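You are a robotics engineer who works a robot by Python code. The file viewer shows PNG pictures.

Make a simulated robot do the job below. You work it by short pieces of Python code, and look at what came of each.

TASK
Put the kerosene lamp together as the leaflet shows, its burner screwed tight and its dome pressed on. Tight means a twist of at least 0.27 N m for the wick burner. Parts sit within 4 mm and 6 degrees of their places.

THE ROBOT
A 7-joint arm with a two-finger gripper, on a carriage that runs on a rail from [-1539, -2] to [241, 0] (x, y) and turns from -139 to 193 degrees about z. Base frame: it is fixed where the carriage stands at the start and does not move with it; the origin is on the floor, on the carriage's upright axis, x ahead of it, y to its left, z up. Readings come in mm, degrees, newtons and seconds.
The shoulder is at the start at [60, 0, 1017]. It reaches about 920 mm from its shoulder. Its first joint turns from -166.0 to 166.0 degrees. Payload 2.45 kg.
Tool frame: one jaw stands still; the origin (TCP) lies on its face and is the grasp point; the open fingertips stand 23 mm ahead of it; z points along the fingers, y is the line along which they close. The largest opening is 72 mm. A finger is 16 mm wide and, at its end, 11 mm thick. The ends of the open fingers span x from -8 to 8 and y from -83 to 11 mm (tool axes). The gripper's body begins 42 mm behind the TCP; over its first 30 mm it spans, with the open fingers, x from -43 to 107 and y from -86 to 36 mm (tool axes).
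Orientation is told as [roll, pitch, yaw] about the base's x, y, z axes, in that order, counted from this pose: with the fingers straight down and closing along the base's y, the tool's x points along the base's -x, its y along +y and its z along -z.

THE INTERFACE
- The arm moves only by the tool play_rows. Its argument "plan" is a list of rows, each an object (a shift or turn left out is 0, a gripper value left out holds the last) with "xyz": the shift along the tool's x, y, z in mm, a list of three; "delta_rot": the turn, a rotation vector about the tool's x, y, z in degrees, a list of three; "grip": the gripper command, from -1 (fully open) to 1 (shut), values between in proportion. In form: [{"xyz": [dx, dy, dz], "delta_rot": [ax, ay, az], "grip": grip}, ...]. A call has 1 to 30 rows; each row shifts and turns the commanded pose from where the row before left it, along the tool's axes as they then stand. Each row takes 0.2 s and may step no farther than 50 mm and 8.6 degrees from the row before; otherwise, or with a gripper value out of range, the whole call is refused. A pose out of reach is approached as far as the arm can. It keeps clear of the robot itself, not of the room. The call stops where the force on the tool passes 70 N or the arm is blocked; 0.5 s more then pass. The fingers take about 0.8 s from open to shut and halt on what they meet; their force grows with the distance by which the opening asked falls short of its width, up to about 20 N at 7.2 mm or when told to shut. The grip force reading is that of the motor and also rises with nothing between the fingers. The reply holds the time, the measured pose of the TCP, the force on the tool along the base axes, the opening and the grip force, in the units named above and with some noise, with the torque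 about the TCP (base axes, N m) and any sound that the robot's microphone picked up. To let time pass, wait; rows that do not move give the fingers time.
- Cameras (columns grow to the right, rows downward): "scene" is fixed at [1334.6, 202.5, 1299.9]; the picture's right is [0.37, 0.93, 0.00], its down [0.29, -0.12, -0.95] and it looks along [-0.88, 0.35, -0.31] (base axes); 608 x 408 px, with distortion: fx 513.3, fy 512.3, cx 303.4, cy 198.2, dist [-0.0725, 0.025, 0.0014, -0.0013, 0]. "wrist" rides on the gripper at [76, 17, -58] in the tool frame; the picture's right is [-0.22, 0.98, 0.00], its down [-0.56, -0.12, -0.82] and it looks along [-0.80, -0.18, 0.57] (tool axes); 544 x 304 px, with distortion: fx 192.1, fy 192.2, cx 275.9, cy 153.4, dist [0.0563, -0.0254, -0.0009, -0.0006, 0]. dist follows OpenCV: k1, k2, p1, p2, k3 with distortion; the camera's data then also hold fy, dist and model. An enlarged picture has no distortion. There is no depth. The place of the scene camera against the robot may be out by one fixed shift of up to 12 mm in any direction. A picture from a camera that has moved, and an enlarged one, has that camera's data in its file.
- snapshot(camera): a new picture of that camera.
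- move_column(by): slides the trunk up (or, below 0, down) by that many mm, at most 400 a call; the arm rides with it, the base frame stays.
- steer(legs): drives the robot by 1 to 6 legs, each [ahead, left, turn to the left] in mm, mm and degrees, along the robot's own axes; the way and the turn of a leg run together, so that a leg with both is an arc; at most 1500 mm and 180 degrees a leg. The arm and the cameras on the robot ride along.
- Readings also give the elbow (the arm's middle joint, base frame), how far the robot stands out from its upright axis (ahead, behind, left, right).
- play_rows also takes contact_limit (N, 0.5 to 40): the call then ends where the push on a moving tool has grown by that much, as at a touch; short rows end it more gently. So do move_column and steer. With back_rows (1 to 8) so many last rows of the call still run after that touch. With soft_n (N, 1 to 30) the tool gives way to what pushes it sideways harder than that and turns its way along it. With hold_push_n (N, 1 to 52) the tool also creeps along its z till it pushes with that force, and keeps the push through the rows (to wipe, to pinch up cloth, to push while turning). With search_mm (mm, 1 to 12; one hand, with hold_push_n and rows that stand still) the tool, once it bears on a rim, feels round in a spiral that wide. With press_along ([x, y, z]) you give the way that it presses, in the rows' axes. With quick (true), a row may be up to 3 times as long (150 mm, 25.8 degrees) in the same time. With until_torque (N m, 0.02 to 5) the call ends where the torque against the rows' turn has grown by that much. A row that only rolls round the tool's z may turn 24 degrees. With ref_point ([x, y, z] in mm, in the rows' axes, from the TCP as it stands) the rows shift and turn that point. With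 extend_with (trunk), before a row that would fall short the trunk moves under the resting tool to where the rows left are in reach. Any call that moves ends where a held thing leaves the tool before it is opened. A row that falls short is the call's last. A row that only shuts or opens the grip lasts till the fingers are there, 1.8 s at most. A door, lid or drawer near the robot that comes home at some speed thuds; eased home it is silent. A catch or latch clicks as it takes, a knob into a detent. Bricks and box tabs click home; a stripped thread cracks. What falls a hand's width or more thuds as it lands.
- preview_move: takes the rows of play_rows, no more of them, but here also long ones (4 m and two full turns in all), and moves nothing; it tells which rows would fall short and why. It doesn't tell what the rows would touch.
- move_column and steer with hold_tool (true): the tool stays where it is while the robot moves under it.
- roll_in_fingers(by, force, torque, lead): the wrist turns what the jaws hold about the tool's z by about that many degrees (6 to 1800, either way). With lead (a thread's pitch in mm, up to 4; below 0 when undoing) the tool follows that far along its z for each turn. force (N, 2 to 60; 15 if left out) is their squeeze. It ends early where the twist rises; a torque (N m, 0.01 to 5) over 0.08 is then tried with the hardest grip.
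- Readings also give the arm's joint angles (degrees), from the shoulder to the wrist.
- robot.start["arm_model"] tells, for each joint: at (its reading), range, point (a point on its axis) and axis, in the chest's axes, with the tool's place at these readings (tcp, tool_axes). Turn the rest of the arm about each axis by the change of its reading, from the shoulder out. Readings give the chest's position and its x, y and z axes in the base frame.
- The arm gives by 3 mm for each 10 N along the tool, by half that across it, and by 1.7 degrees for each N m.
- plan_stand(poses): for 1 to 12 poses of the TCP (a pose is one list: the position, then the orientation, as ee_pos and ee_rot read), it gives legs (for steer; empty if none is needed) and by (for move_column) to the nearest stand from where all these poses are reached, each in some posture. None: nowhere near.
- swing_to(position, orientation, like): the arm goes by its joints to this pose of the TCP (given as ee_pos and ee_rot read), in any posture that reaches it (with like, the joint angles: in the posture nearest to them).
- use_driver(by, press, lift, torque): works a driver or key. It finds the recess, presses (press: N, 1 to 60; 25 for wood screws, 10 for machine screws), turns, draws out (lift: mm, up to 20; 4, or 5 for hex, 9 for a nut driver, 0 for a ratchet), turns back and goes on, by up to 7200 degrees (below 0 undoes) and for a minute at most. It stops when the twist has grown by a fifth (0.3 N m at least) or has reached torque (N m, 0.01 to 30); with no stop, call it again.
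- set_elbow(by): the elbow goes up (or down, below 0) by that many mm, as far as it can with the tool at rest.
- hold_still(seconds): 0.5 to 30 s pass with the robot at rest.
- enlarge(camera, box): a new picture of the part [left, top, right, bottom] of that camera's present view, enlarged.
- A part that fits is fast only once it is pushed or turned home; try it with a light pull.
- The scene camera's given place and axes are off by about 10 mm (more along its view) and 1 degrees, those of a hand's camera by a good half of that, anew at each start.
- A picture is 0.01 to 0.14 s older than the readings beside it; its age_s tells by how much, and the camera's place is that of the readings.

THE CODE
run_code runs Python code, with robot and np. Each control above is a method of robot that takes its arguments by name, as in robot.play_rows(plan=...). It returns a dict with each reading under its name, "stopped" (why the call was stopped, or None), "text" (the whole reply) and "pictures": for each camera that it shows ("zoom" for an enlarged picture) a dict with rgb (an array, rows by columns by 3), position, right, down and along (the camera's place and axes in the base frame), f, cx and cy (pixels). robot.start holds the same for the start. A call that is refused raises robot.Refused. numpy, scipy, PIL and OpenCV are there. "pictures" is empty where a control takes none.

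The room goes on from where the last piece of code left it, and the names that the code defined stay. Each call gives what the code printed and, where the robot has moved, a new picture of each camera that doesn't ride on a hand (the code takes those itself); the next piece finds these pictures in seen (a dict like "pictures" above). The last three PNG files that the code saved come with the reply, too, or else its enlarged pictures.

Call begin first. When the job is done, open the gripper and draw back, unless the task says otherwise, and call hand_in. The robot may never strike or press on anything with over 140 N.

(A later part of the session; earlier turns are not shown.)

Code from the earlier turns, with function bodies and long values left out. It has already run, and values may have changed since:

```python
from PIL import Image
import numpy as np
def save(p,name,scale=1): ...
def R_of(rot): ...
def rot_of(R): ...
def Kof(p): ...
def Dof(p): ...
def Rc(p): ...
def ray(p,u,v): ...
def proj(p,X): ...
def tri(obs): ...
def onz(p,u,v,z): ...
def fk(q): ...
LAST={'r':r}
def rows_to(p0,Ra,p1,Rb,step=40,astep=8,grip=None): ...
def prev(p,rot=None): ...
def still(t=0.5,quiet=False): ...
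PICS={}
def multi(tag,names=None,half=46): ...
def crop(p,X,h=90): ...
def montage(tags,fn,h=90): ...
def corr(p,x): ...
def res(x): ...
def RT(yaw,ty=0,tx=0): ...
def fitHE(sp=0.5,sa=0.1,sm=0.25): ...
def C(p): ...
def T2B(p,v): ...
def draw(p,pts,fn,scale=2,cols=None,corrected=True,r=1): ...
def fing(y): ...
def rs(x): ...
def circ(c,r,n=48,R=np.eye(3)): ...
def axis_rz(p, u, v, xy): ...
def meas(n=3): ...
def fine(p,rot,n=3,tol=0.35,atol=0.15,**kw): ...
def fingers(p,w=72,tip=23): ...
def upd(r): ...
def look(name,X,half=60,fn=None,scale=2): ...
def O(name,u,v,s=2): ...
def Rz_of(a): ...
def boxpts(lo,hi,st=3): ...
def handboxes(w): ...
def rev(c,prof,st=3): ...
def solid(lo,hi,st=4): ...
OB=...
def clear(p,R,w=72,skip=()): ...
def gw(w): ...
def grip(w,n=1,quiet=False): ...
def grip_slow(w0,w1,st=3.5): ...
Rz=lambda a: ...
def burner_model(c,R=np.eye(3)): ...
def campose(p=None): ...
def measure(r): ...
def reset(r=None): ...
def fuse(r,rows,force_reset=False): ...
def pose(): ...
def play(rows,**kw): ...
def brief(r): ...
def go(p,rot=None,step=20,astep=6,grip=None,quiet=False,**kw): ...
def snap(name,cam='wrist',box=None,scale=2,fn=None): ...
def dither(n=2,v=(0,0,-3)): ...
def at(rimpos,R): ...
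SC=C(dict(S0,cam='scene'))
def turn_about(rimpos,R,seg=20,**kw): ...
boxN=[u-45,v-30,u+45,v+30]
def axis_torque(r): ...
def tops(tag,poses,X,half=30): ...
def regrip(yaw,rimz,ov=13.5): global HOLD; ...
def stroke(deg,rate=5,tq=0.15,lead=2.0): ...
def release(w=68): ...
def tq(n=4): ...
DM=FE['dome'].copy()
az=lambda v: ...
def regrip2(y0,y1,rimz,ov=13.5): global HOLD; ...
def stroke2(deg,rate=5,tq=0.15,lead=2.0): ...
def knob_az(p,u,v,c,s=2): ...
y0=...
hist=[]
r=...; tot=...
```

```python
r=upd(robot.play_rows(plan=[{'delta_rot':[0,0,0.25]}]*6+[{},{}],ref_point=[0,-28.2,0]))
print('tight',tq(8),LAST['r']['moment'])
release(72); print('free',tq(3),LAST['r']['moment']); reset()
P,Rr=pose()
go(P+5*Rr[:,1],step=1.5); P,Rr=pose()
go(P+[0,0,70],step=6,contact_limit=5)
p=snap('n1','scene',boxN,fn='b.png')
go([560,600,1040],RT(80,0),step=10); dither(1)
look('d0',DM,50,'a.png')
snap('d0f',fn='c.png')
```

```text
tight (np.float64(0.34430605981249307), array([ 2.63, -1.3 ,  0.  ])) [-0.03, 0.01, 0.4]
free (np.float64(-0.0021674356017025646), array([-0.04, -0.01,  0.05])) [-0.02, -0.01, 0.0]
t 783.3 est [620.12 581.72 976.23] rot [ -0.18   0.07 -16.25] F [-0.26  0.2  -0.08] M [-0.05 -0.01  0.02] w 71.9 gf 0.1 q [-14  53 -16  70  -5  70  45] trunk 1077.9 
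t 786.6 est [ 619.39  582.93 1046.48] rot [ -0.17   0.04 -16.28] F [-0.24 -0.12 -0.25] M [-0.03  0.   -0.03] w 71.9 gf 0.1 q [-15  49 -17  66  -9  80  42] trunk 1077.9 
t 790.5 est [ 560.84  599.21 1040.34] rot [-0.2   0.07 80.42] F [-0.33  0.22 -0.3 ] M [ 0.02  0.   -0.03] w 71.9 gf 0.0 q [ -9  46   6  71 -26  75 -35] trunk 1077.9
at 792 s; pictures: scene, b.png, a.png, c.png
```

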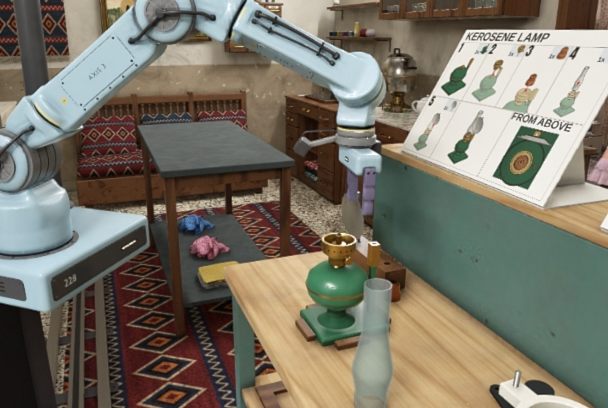

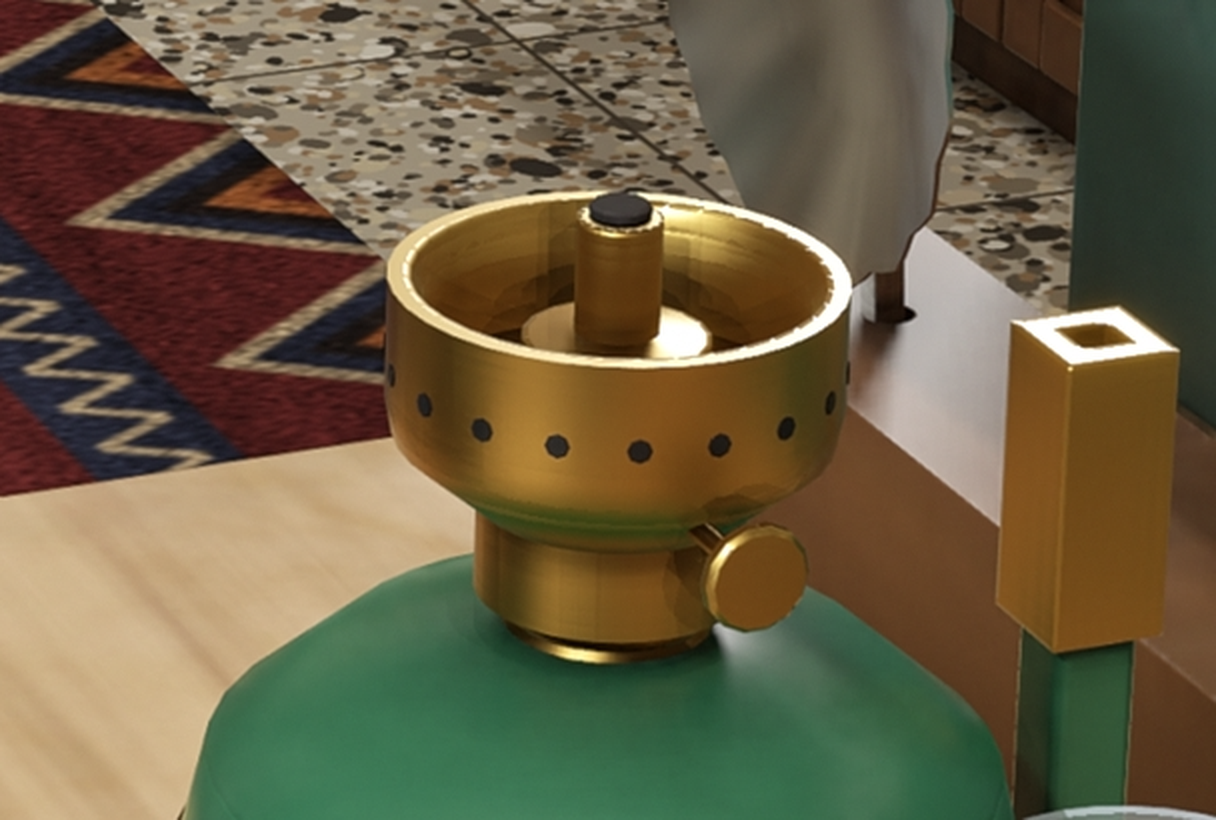

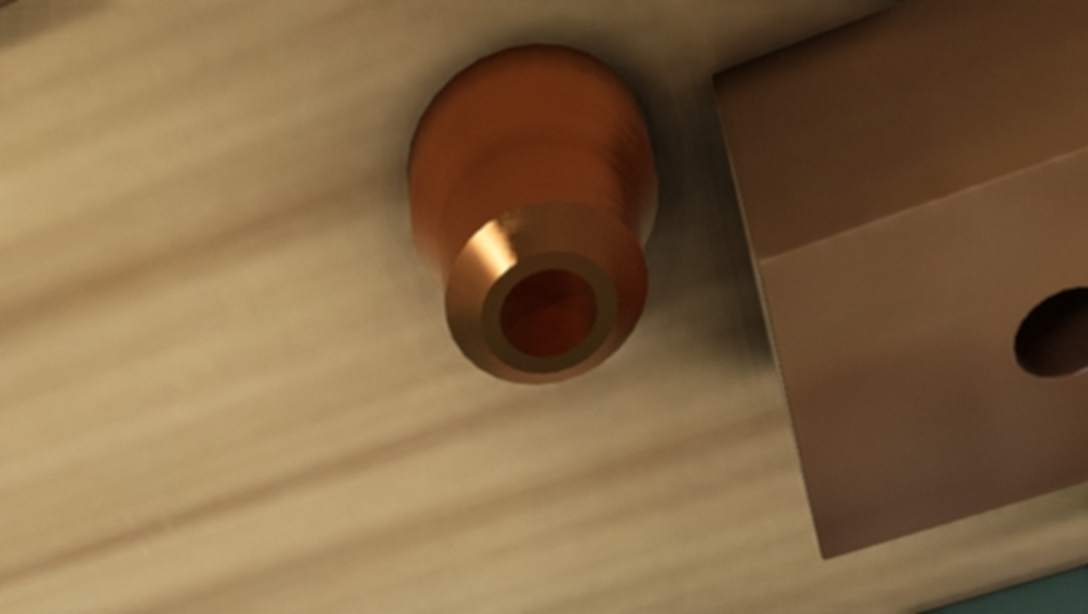

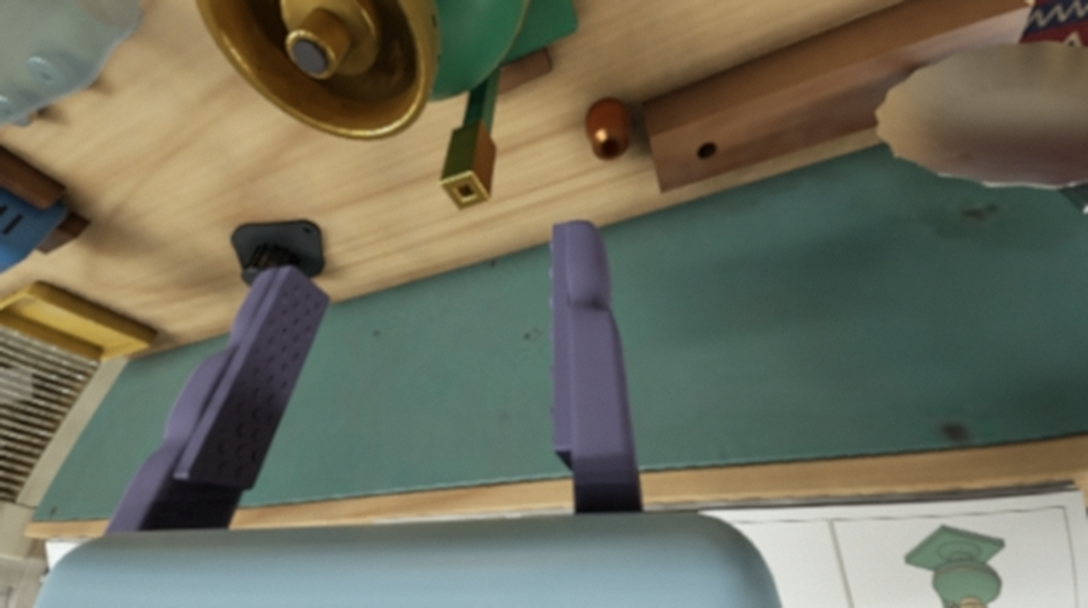

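```python
print('wall',onz(C(PICS['d0f']),350,103,800),onz(C(PICS['d0f']),200,141,800),onz(C(PICS['d0f']),80,175,800))
print('block',onz(*O('d0',760,260),844.6),onz(*O('d0',822,558),844.6))
def dome_model(c,R=np.eye(3)):
    z=R[:,2]; return [circ(c,8.8,30,R),circ(c-5.2*z,13.2,40,R),circ(c-16.5*z,14,40,R),circ(c-24*z,16.4,40,R),circ(c-35.5*z,16.4,40,R)]
draw(PICS['d0'],dome_model(DM),'a.png')
OB['burner']=rev([609.4,549.6],[(17,922),(17,936),(29,946),(29,968),(6,977)])
OB['block']=solid([335,692,800],[528,750,845],6)
go([556,660,1040],RT(180),step=10); dither(1)
p=look('d1',DM,50); draw(p,dome_model(DM),'b.png')
p=snap('d2','scene',[350,255,440,315]); draw(p,dome_model(DM),'c.png')
for yw in (170,180,190,200):
    R=RT(yw); Pd=np.r_[DM[:2],842]+18*R[:,1]
    print(yw,[clear(Pd+[0,0,d],R,40,skip=('dome',)) for d in (0,60)])
```

```text
wall [497.02 813.09 800.  ] [838.   798.83 800.  ] [1283.18  798.68  800.  ]
block [529.08 694.94 844.6 ] [529.45 744.09 844.6 ]
t 795.5 est [ 555.57  659.67 1039.12] rot [  0.1    0.2  179.61] F [-0.24  0.21 -0.03] M [-0.01 -0.01 -0.02] w 71.9 gf 0.1 q [  -6   57   24   52  -46   89 -130] trunk 1077.9 
170 [{'tank': 26.1, 'post': 4.1, 'base': 24.6, 'block': 20.2, 'table': 17.0, 'wall': 27.6, 'burner': 34.3}, {'post': 4.1, 'block': 37.9, 'wall': 27.6}]
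180 [{'tank': 39.0, 'post': 13.4, 'base': 25.6, 'block': 19.7, 'table': 17.0, 'wall': 30.1, 'burner': 42.4}, {'post': 18.9, 'block': 37.6, 'wall': 30.1}]
190 [{'tank': 44.9, 'post': 19.4, 'base': 24.6, 'block': 13.5, 'table': 17.0, 'wall': 27.3}, {'post': 28.5, 'block': 34.7, 'wall': 27.3}]
200 [{'post': 22.7, 'base': 24.7, 'block': 7.8, 'table': 17.0, 'wall': 26.0}, {'post': 31.6, 'block': 32.9, 'wall': 26.0}]
at 797 s; pictures: scene, a.png, b.png, c.png
```

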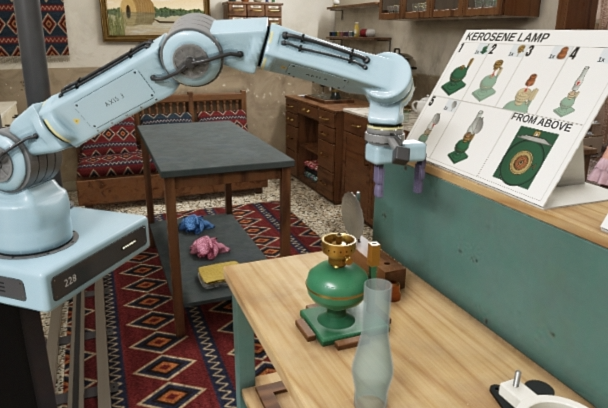

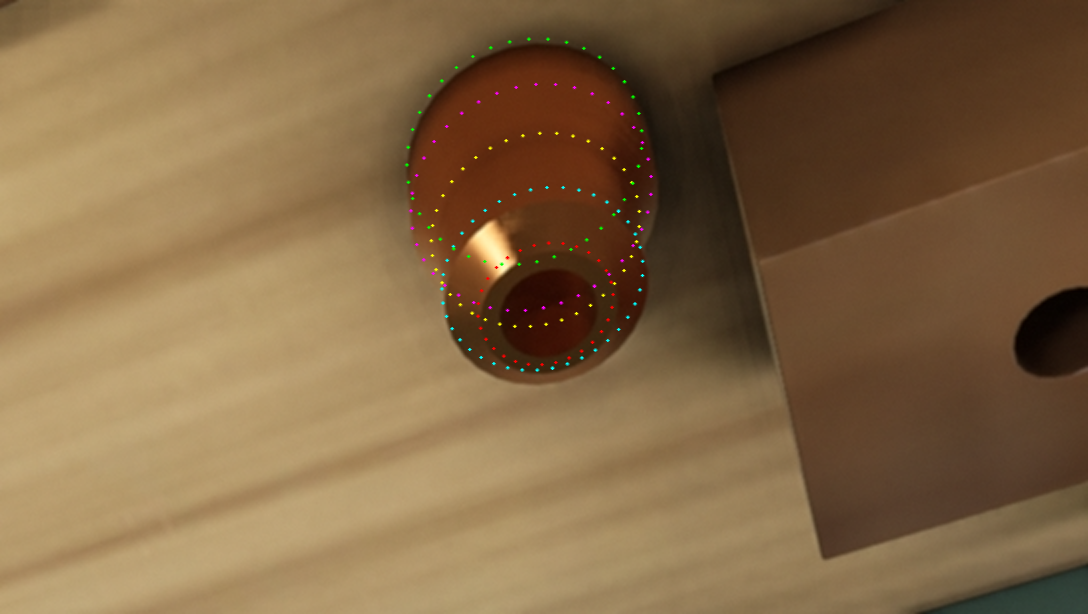

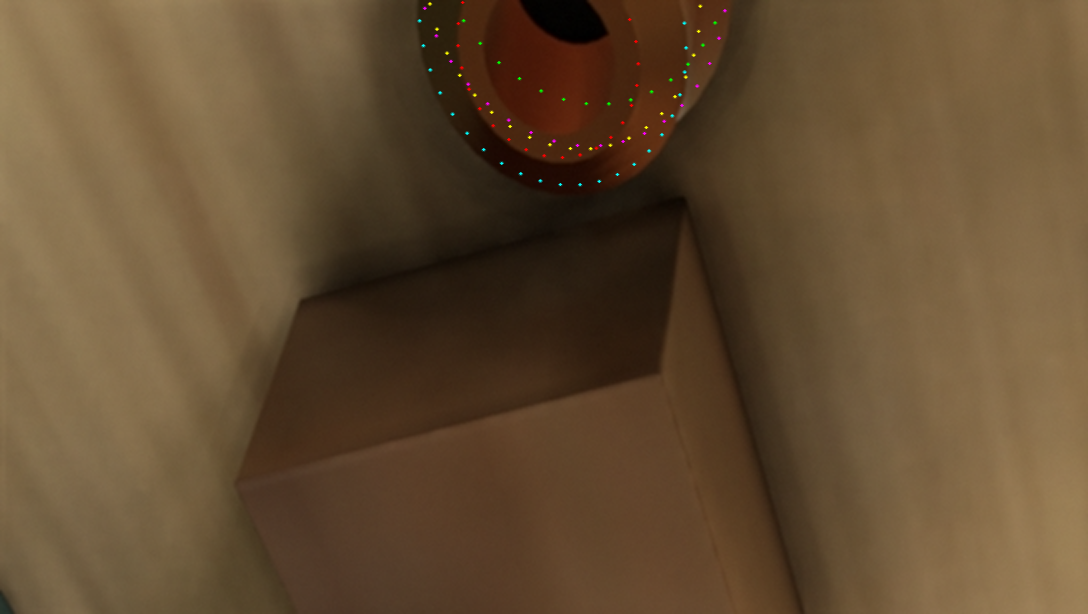

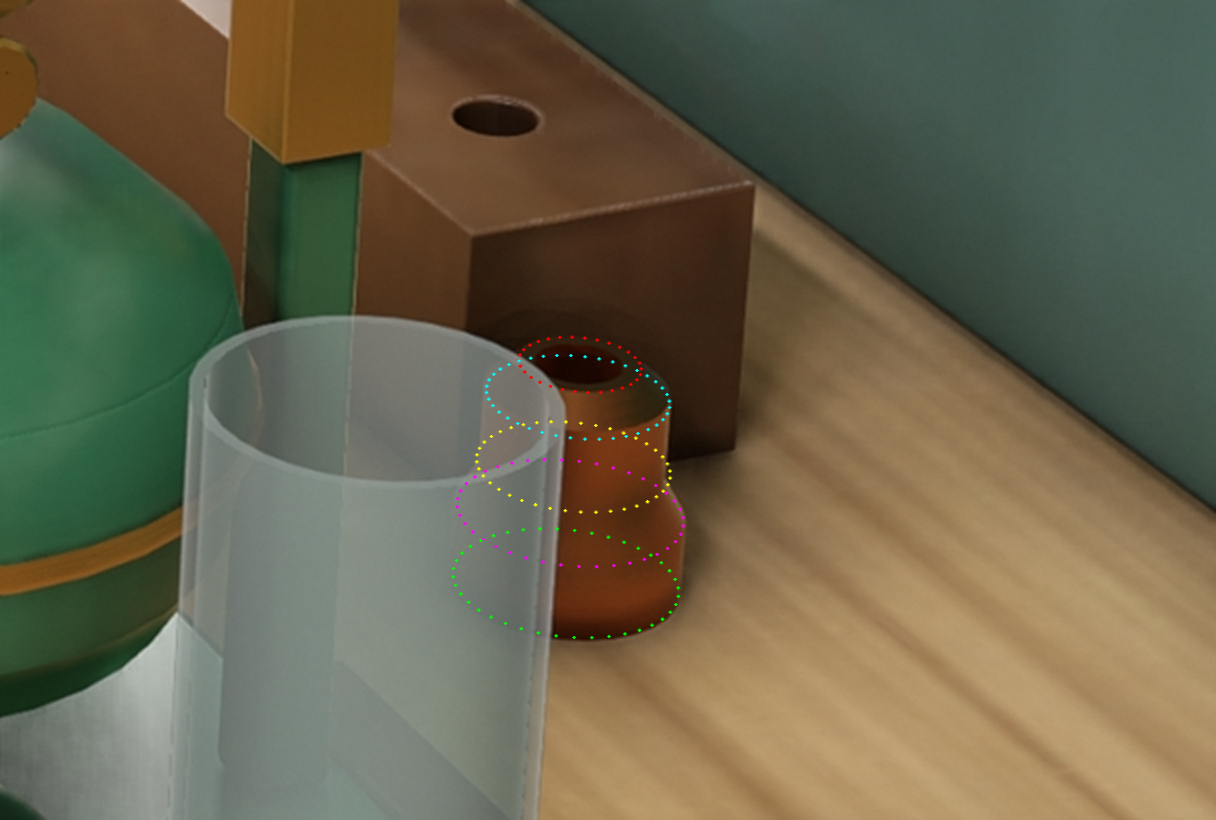

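```python
Rd=RT(185); DM=np.array([556.1,697.3,835.5])
def dome_model(c,R=np.eye(3)):
    z=R[:,2]; return [circ(c,8.8,30,R),circ(c-4.5*z,13.3,40,R),circ(c-17.5*z,13.3,40,R),circ(c-23.5*z,16.4,40,R),circ(c-35.5*z,16.4,40,R)]
grip(44,2)
Pd=np.r_[DM[:2],842]+21*Rd[:,1]
prev(Pd,Rd)
go(Pd+[0,0,160],Rd,step=8)
r=go(Pd+[0,0,30],Rd,step=5,contact_limit=4)
dither(1)
p=look('d3',DM-[0,0,10],70); draw(p,dome_model(DM)+[fingers(p,44)],'a.png')
```

```text
t 797.7 est [ 555.83  659.54 1038.72] rot [  0.1    0.2  179.61] F [-0.07 -0.1  -0.35] M [ 0.   -0.01  0.  ] w 43.9 gf 0.2 q [  -5   56   24   52  -46   89 -130] trunk 1077.9 
every row is in reach
t 799.5 est [ 558.91  677.09 1002.07] rot [   0.03   -0.13 -175.02] F [0.17 0.46 0.2 ] M [-0.03 -0.04  0.01] w 43.9 gf 0.1 q [  -7   62   24   47  -47   89 -136] trunk 1077.9 
  !! pose off prediction by [-1.53  1.59  3.06]
t 805.4 est [556.4  677.97 875.06] rot [  -0.01   -0.27 -175.  ] F [-0.08  0.18 -0.41] M [ 0.    0.04 -0.01] w 43.9 gf 0.2 q [  -6   71   24   51  -45   73 -128] trunk 1078.0 
  !! pose off prediction by [ 1.78 -1.59 -1.75]
at 807 s; pictures: scene, a.png
```

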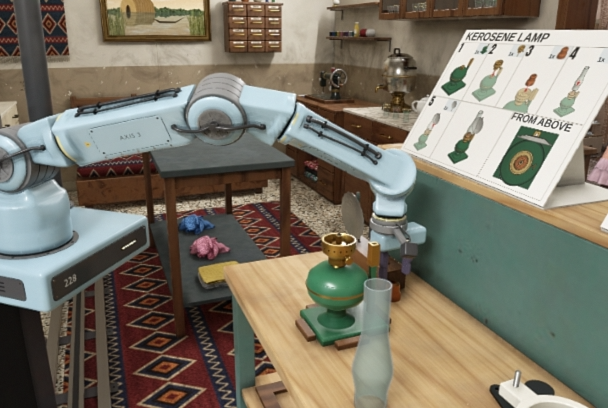

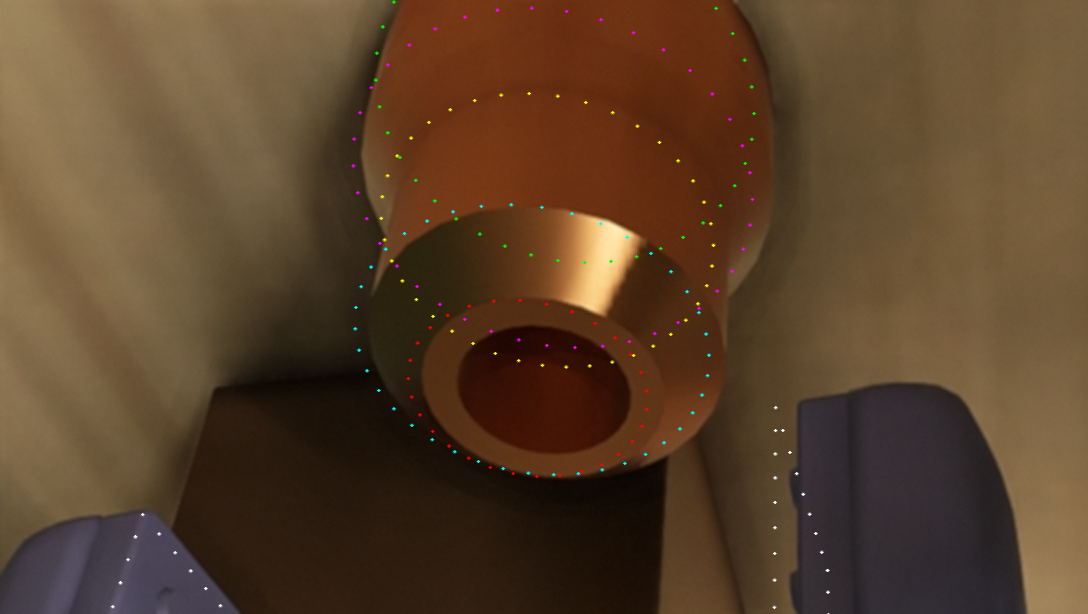

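```python
DM2=onz(*O('d3',544,389),835.5); print(DM2,pose()[0])
r=go(np.r_[DM2[:2],842]+20*Rd[:,1],Rd,step=3,contact_limit=3)
if not r['stopped']: go(np.r_[DM2[:2],842]+14.6*Rd[:,1],Rd,step=1.2)
p=look('d4',DM-[0,0,12],80); draw(p,dome_model(DM2)+[fingers(p,44)],'a.png')
```

```text
[556.39 696.03 835.5 ] [558.06 676.53 872.99]
t 809.3 est [558.14 676.62 841.94] rot [  -0.08    0.21 -174.98] F [ 0.2  -0.14 -0.16] M [0.01 0.01 0.03] w 43.9 gf 0.0 q [  -6   74   23   51  -45   69 -126] trunk 1077.9 
t 810.8 est [557.51 681.36 842.26] rot [   0.    0. -175.] F [0.06 0.29 0.  ] M [-0.02  0.    0.02] w 43.9 gf 0.0 q [  -7   74   23   49  -46   71 -127] trunk 1077.9
at 811 s; pictures: scene, a.png
```

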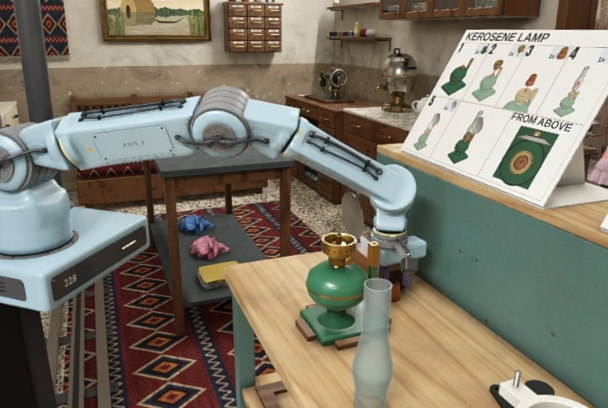

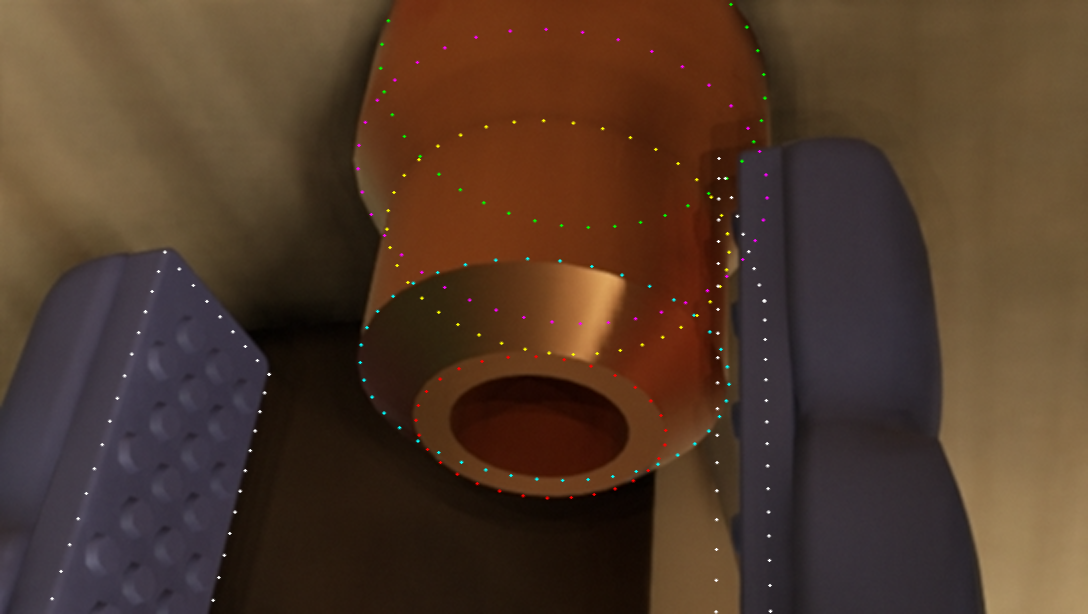

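```python
grip_slow(44,16); grip(0,2)
P,Rr=pose()
r=go(P+[0,0,30],step=3,contact_limit=4)
p=look('d5',P+[0,13,15],80); P,Rr=pose(); draw(p,dome_model(P+Rr@np.array([0,-13.3,6.7]))+[fingers(p,26.6)],'a.png')
if not r['stopped']: r=go(np.r_[P[:2]-[0,3],1040],step=6,contact_limit=5)
```

```text
t 812.7 est [557.51 681.36 842.26] rot [   0.    0. -175.] F [-0.05 -0.04  0.06] M [-0.01  0.03  0.02] w 24.8 gf 19.2 q [  -7   75   23   48  -45   72 -128] trunk 1077.9 
t 813.3 est [557.51 681.36 842.26] rot [   0.    0. -175.] F [-0.19  0.16  0.23] M [ 0.   -0.01 -0.02] w 24.8 gf 18.8 q [  -7   75   23   48  -45   72 -128] trunk 1077.9 
t 815.9 est [557.72 681.7  871.96] rot [   0.    0. -175.] F [ 0.05 -0.29 -0.28] M [-0.02 -0.01  0.02] w 24.8 gf 19.0 q [  -7   72   23   49  -45   74 -129] trunk 1077.9 
t 823.5 est [ 557.35  678.24 1040.04] rot [  -0.09   -0.05 -175.05] F [-0.29 -0.05 -0.11] M [ 0.    0.02 -0.03] w 24.8 gf 19.4 q [  -8   60   21   43  -47   94 -140] trunk 1077.9
at 824 s; pictures: scene, a.png
```

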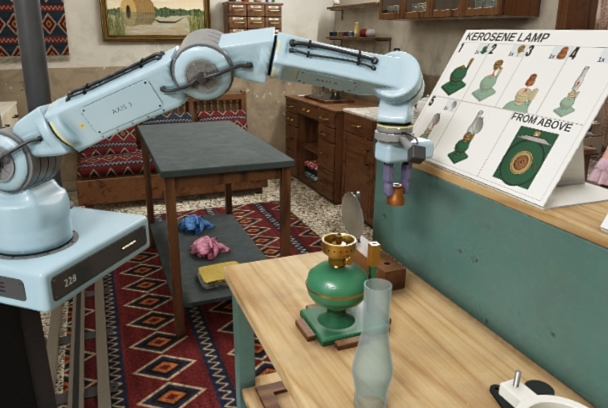

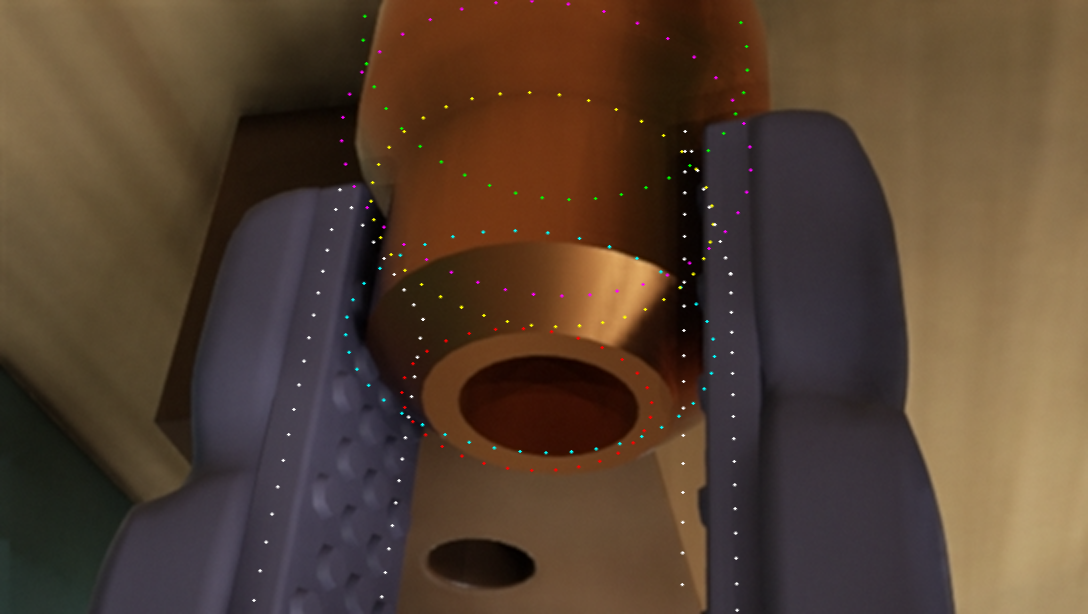

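```python
def in_tool(name,u,v,zt,s=2):
    p=PICS[name]; o,d=ray(*O(name,u,v,s)); P,R=p['tool']; o=(o-P)@R; d=d@R; return o+d*(zt-o[2])/d[2]
HOLD=in_tool('d5',549,404,6.7); print(HOLD)
NC=np.array([609.5,549.5]); RIMZ=967.4
go(at(np.r_[NC,1035],RT(154)),RT(154),step=10)
u,v=proj(SC,np.r_[NC,985])[0]; boxD=[u-45,v-30,u+45,v+30]
ims=[];ims2=[]
for yw in (154,64):
    turn_about(np.r_[NC,1018],RT(yw)) if yw!=154 else None
    go(at(np.r_[NC,1016],RT(yw)),RT(yw),step=4); dither(1,(0,0,-2)); P,Rr=pose()
    mod=dome_model(P+Rr@HOLD,Rr@np.diag([-1,1,-1]))+[np.vstack(burner_model(np.r_[NC,RIMZ])[::4])]
    p=snap('e%d'%yw,'scene',boxD); ims.append(draw(p,mod,None)[:,330:890])
    p=look('ew%d'%yw,np.r_[NC,985],60); draw(p,mod,'b.png' if yw==154 else 'c.png')
Image.fromarray(np.hstack(ims)).save('a.png')
```

```text
[ -0.28 -11.79   6.7 ]
t 827.0 est [ 605.72  540.02 1041.08] rot [  0.1   -0.03 154.32] F [ 0.1  -0.04  0.02] M [-0.01  0.01  0.  ] w 24.8 gf 19.3 q [   7   43   22   79  -37   72 -106] trunk 1078.0 
  !! pose off prediction by [ 1.01 -2.02  1.27]
t 828.5 est [ 605.59  536.77 1023.97] rot [ -0.37  -0.06 153.98] F [-0.09 -0.04 -0.14] M [0.05 0.02 0.03] w 24.8 gf 19.5 q [   8   44   22   82  -36   68 -103] trunk 1078.1 
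  !! pose off prediction by [-0.94  2.08 -0.55]
t 833.0 est [ 597.23  552.97 1024.31] rot [-0.25  0.23 63.83] F [-0.08  0.36 -0.18] M [-0.01 -0.01  0.01] w 24.8 gf 19.4 q [ -7  43   0  78 -20  68 -24] trunk 1078.1 
t 833.7 est [ 598.79  554.72 1023.07] rot [-0.12  0.09 63.94] F [ 0.64 -0.08 -0.32] M [ 0.04  0.01 -0.01] w 24.8 gf 19.1 q [ -6  44   1  78 -20  69 -25] trunk 1078.1
at 835 s; pictures: scene, b.png, c.png, a.png
```

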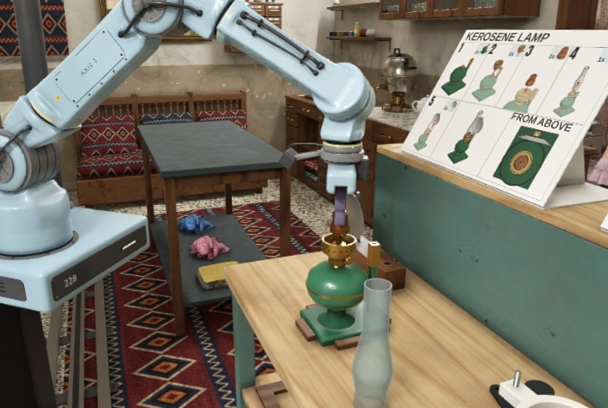

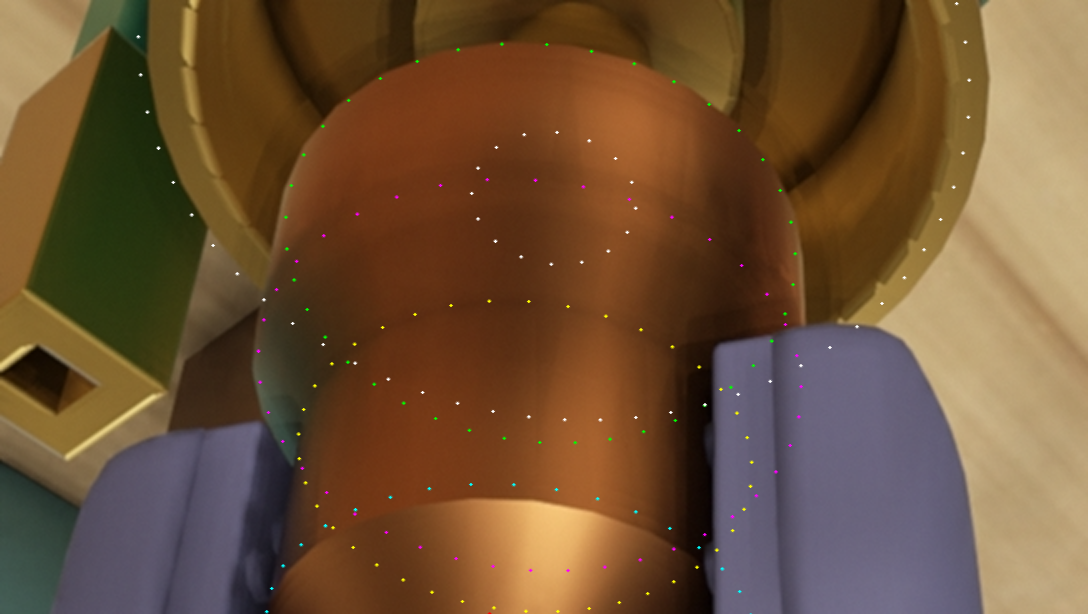

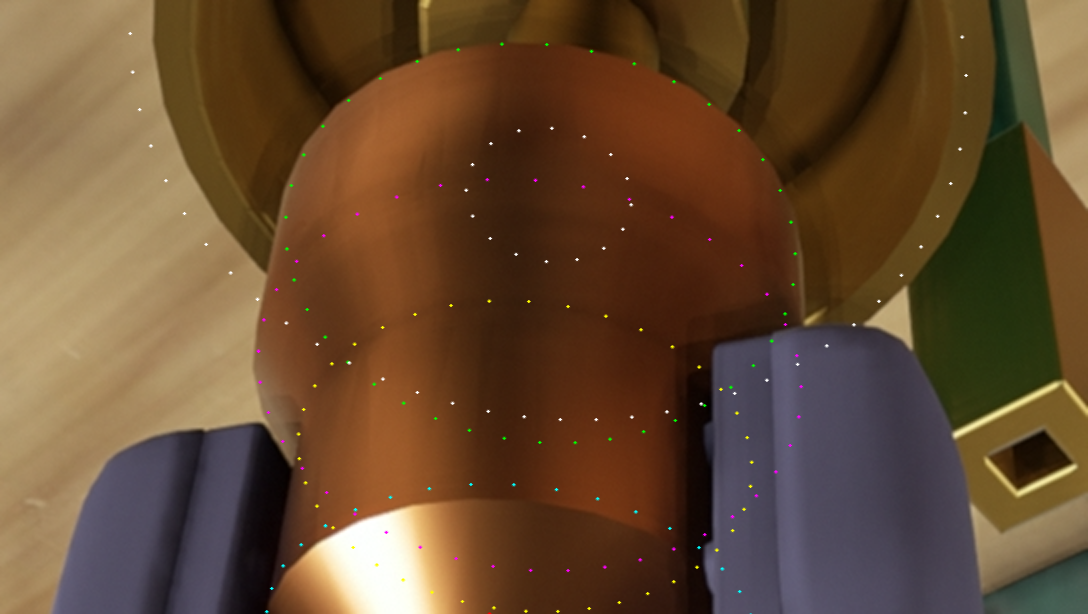

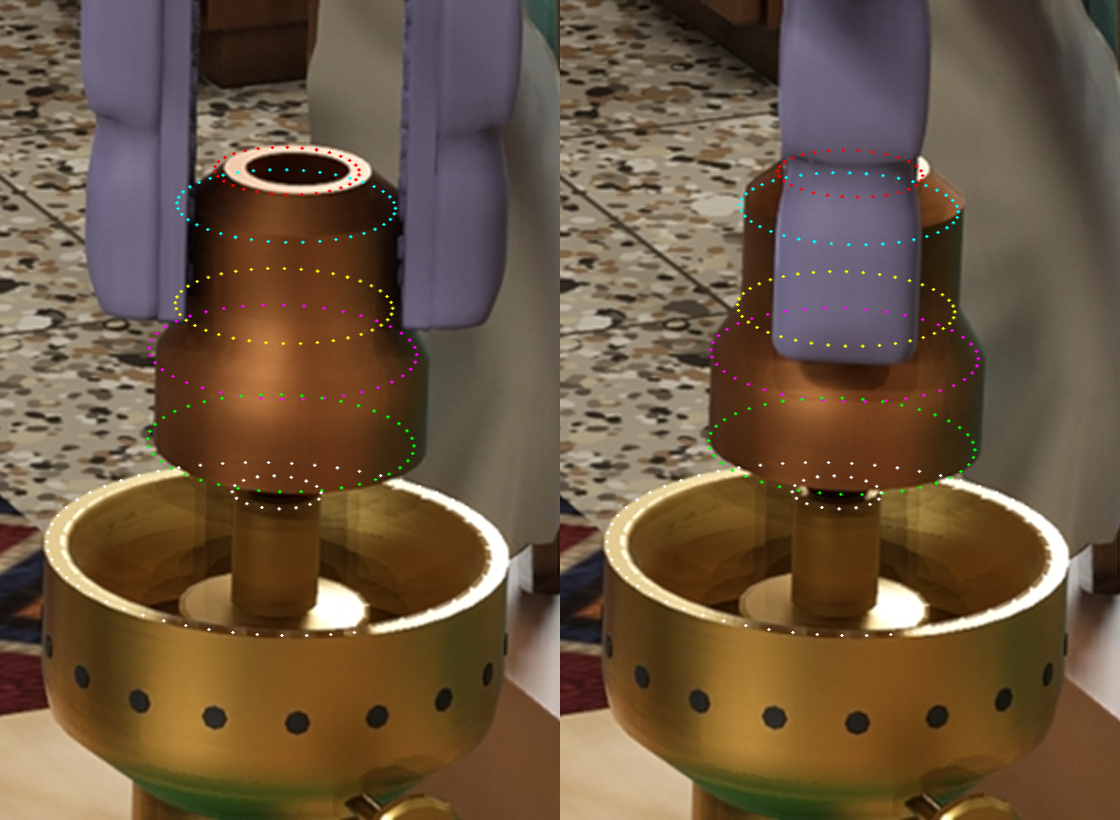

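```python
play([{'xyz':[0.6,1.8,0]},{},{}])
P,Rr=pose(); HOLD=(np.r_[NC,P[2]-6.7]-P)@Rr; print(HOLD)
r=go(at(np.r_[NC,997.5],RT(64)),RT(64),step=1.5,contact_limit=3); P,Rr=pose()
mod=dome_model(P+Rr@HOLD,Rr@np.diag([-1,1,-1]))+[np.vstack(burner_model(np.r_[NC,RIMZ])[::4])]
p=snap('e','scene',boxD); draw(p,mod,'a.png')
p=look('ew',np.r_[NC,970],75); draw(p,mod,'b.png')
```

```text
[ -0.49 -13.66   6.73]
t 838.7 est [ 596.89  554.96 1004.  ] rot [ 0.  0. 64.] F [ 0.47  0.3  -0.45] M [ 0.01 -0.03  0.05] w 24.8 gf 19.3 q [ -6  45   1  80 -18  64 -23] trunk 1078.1
at 839 s; pictures: scene, a.png, b.png
```

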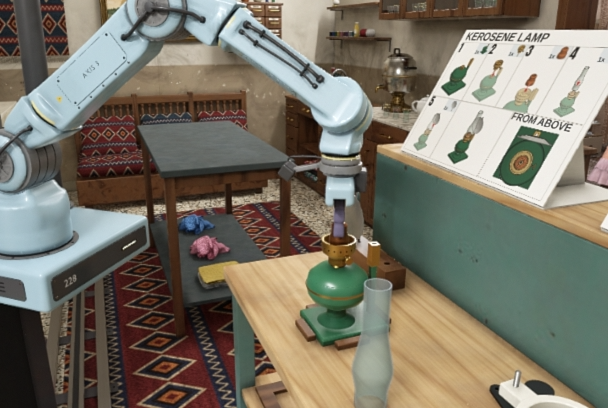

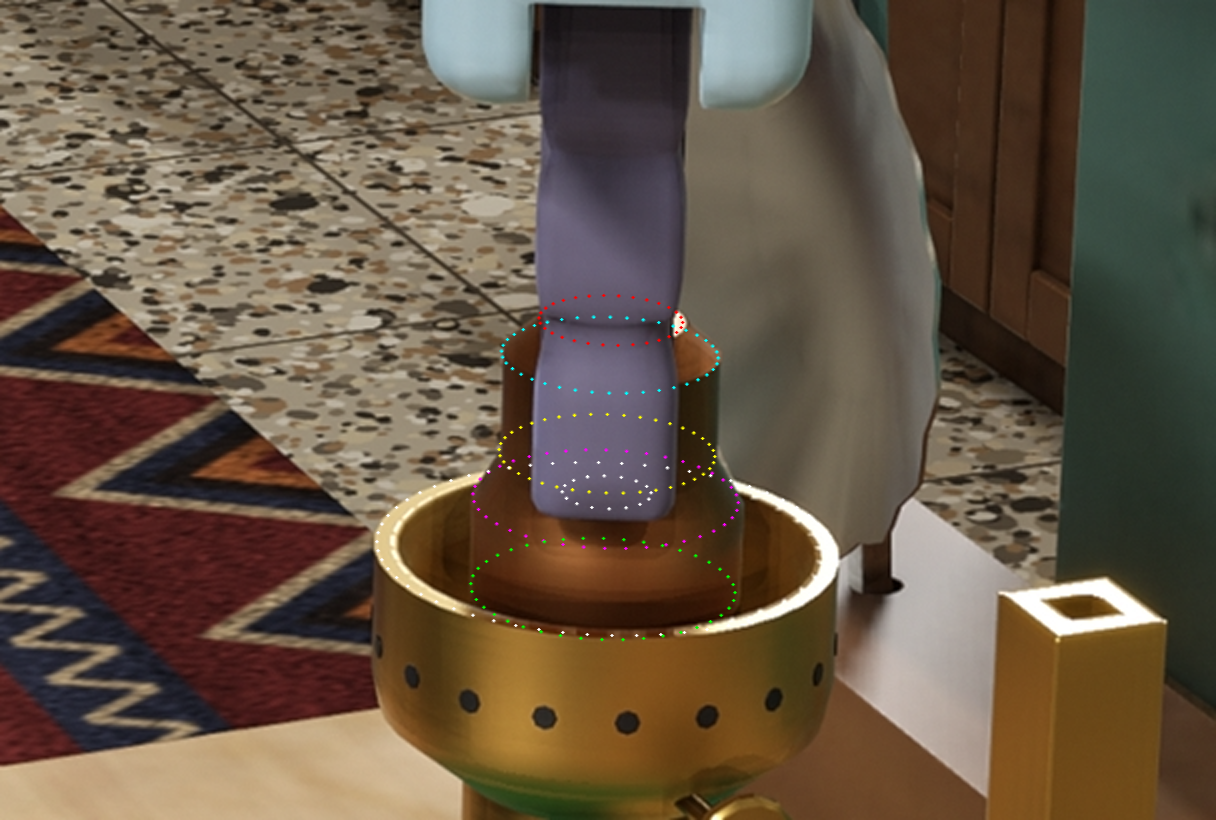

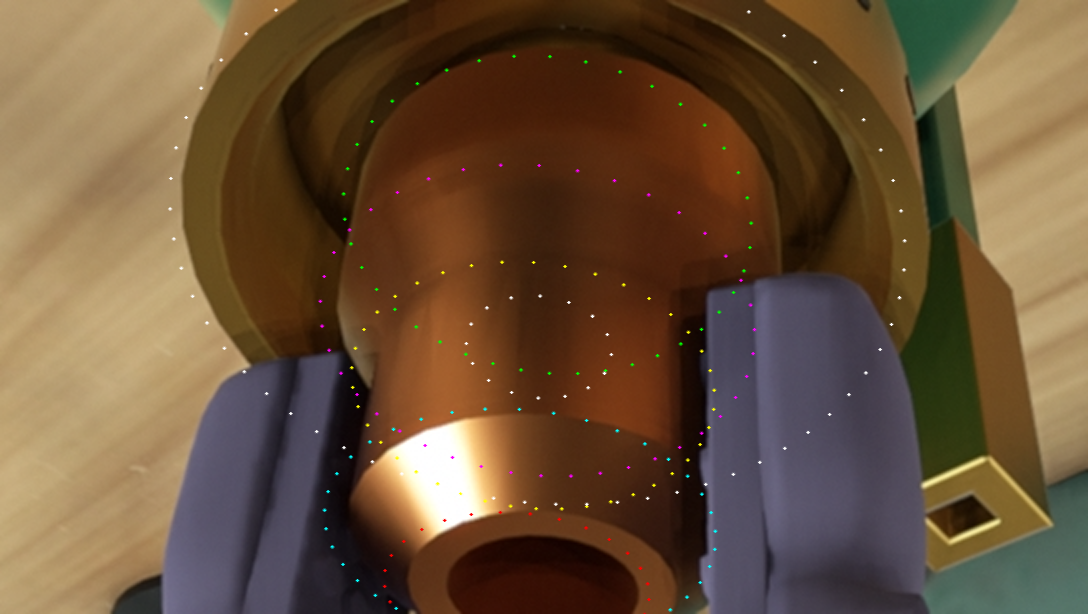

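```python
r=go(at(np.r_[NC,980],RT(64)),RT(64),step=0.65,contact_limit=4); still(0.5); P,Rr=pose(); print('dome top',P+Rr@HOLD)
mod=dome_model(P+Rr@HOLD,Rr@np.diag([-1,1,-1]))+[np.vstack(burner_model(np.r_[NC,RIMZ])[::4])]
p=snap('e','scene',boxD); draw(p,mod,'a.png')
p=look('ew',np.r_[NC,970],75); draw(p,[],'b.png')
```

```text
>> 843.1 ['heard: snap', "stopped in row 19: the force on the tool changed by as much as was asked; the commanded pose now lies on the row's line, as far along as the tool got"]
t 843.1 est [597.06 555.22 993.14] rot [ 0.06 -0.27 63.97] F [ 2.3 -1.3  1.1] M [ 0.08 -0.08  0.02] w 24.2 gf 18.0 q [ -6  46   1  80 -18  63 -23] trunk 1078.0 STOP
t 843.6 est [597.06 555.22 993.14] rot [ 0.06 -0.27 63.97] F [ 2.71 -0.85  0.29] M [ 0.01 -0.09  0.02] w 24.2 gf 18.0 q [ -6  46   1  80 -18  63 -23] trunk 1078.1 
dome top [609.56 549.7  986.4 ]
at 844 s; pictures: scene, a.png, b.png
```

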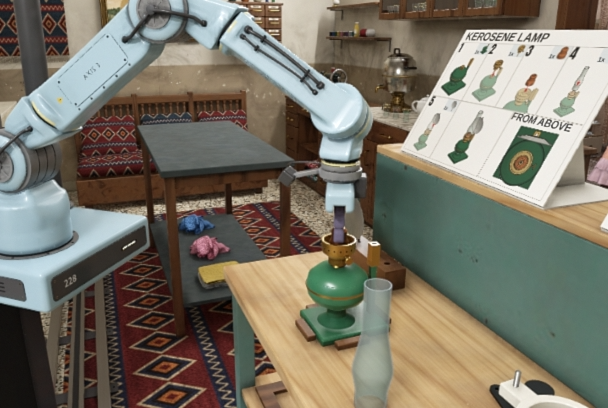

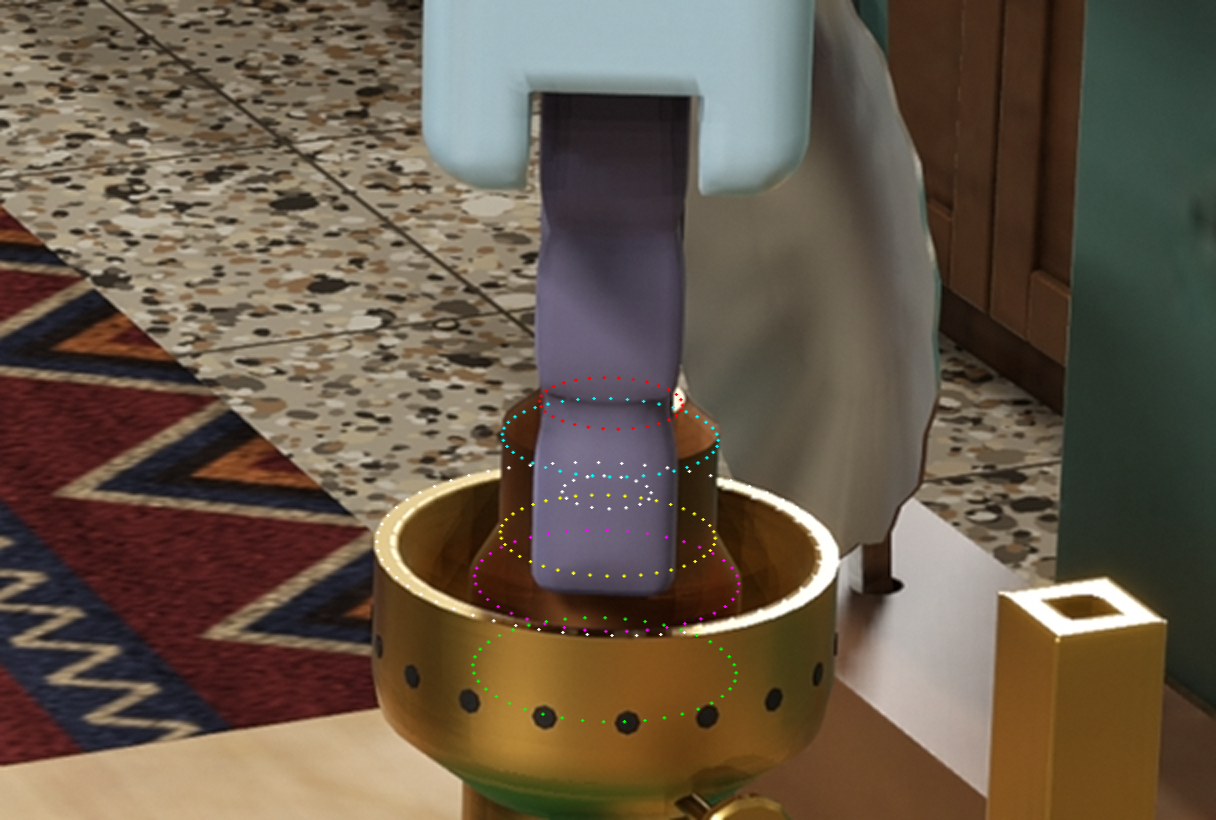

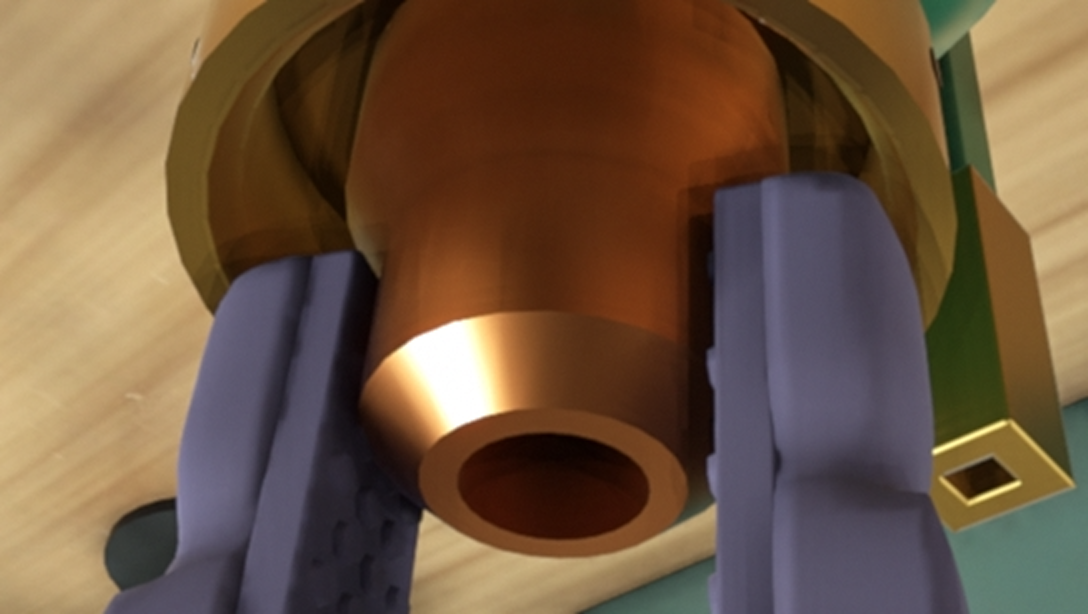

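```python
r=play([{}]*12,hold_push_n=15); brief(r); P,Rr=pose(); print('dome top',P+Rr@HOLD)
p=snap('e','scene',boxD,fn='a.png')
for k in range(30):
    r=upd(robot.play_rows(plan=[{'xyz':[0,0,-0.4]},{},{},{}])); F=np.array(r['mean force']); print(k,F,r['ee_pos'][2],r['grip_width'])
    if F[2]<-2.0 or k>=17: break
p=snap('e','scene',boxD,fn='b.png'); reset()
```

```text
t 846.1 est [597.65 555.41 991.14] rot [-0.22 -0.43 64.05] F [ 1.3  -2.12 12.94] M [-0.1  -0.13  0.02] w 24.2 gf 18.0 q [ -6  46   1  80 -18  62 -22] trunk 1076.5 
dome top [610.19 549.92 984.47]
0 [ 1.54 -1.77 13.39] 991.5 24.2
1 [ 1.56 -1.75 14.05] 991.5 24.2
2 [ 2.91 -2.39 11.88] 991.5 24.2
3 [ 3.39 -2.3  11.97] 991.4 24.2
4 [ 2.18 -4.87  9.84] 991.4 24.2
5 [ 1.61 -1.81 10.09] 991.4 24.2
6 [ 1.6  -1.59  8.44] 991.4 24.2
7 [ 1.67 -1.48  8.06] 991.4 24.2
8 [ 1.89 -1.33  8.47] 991.4 24.2
9 [ 1.5  -1.54  8.  ] 991.4 24.2
10 [ 1.77 -1.48  7.91] 991.4 24.2
11 [1.71 1.51 3.92] 991.5 24.2
12 [ 2.33 -1.19  4.14] 991.5 24.2
13 [ 2.17 -0.65  3.97] 991.5 24.2
14 [ 2.15 -0.7   2.22] 991.5 24.2
15 [ 2.72 -1.    2.27] 991.5 24.2
16 [ 2.07 -0.74  2.39] 991.5 24.2
17 [ 2.31 -1.09  2.3 ] 991.5 24.2
at 862 s; pictures: scene, a.png, b.png
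```

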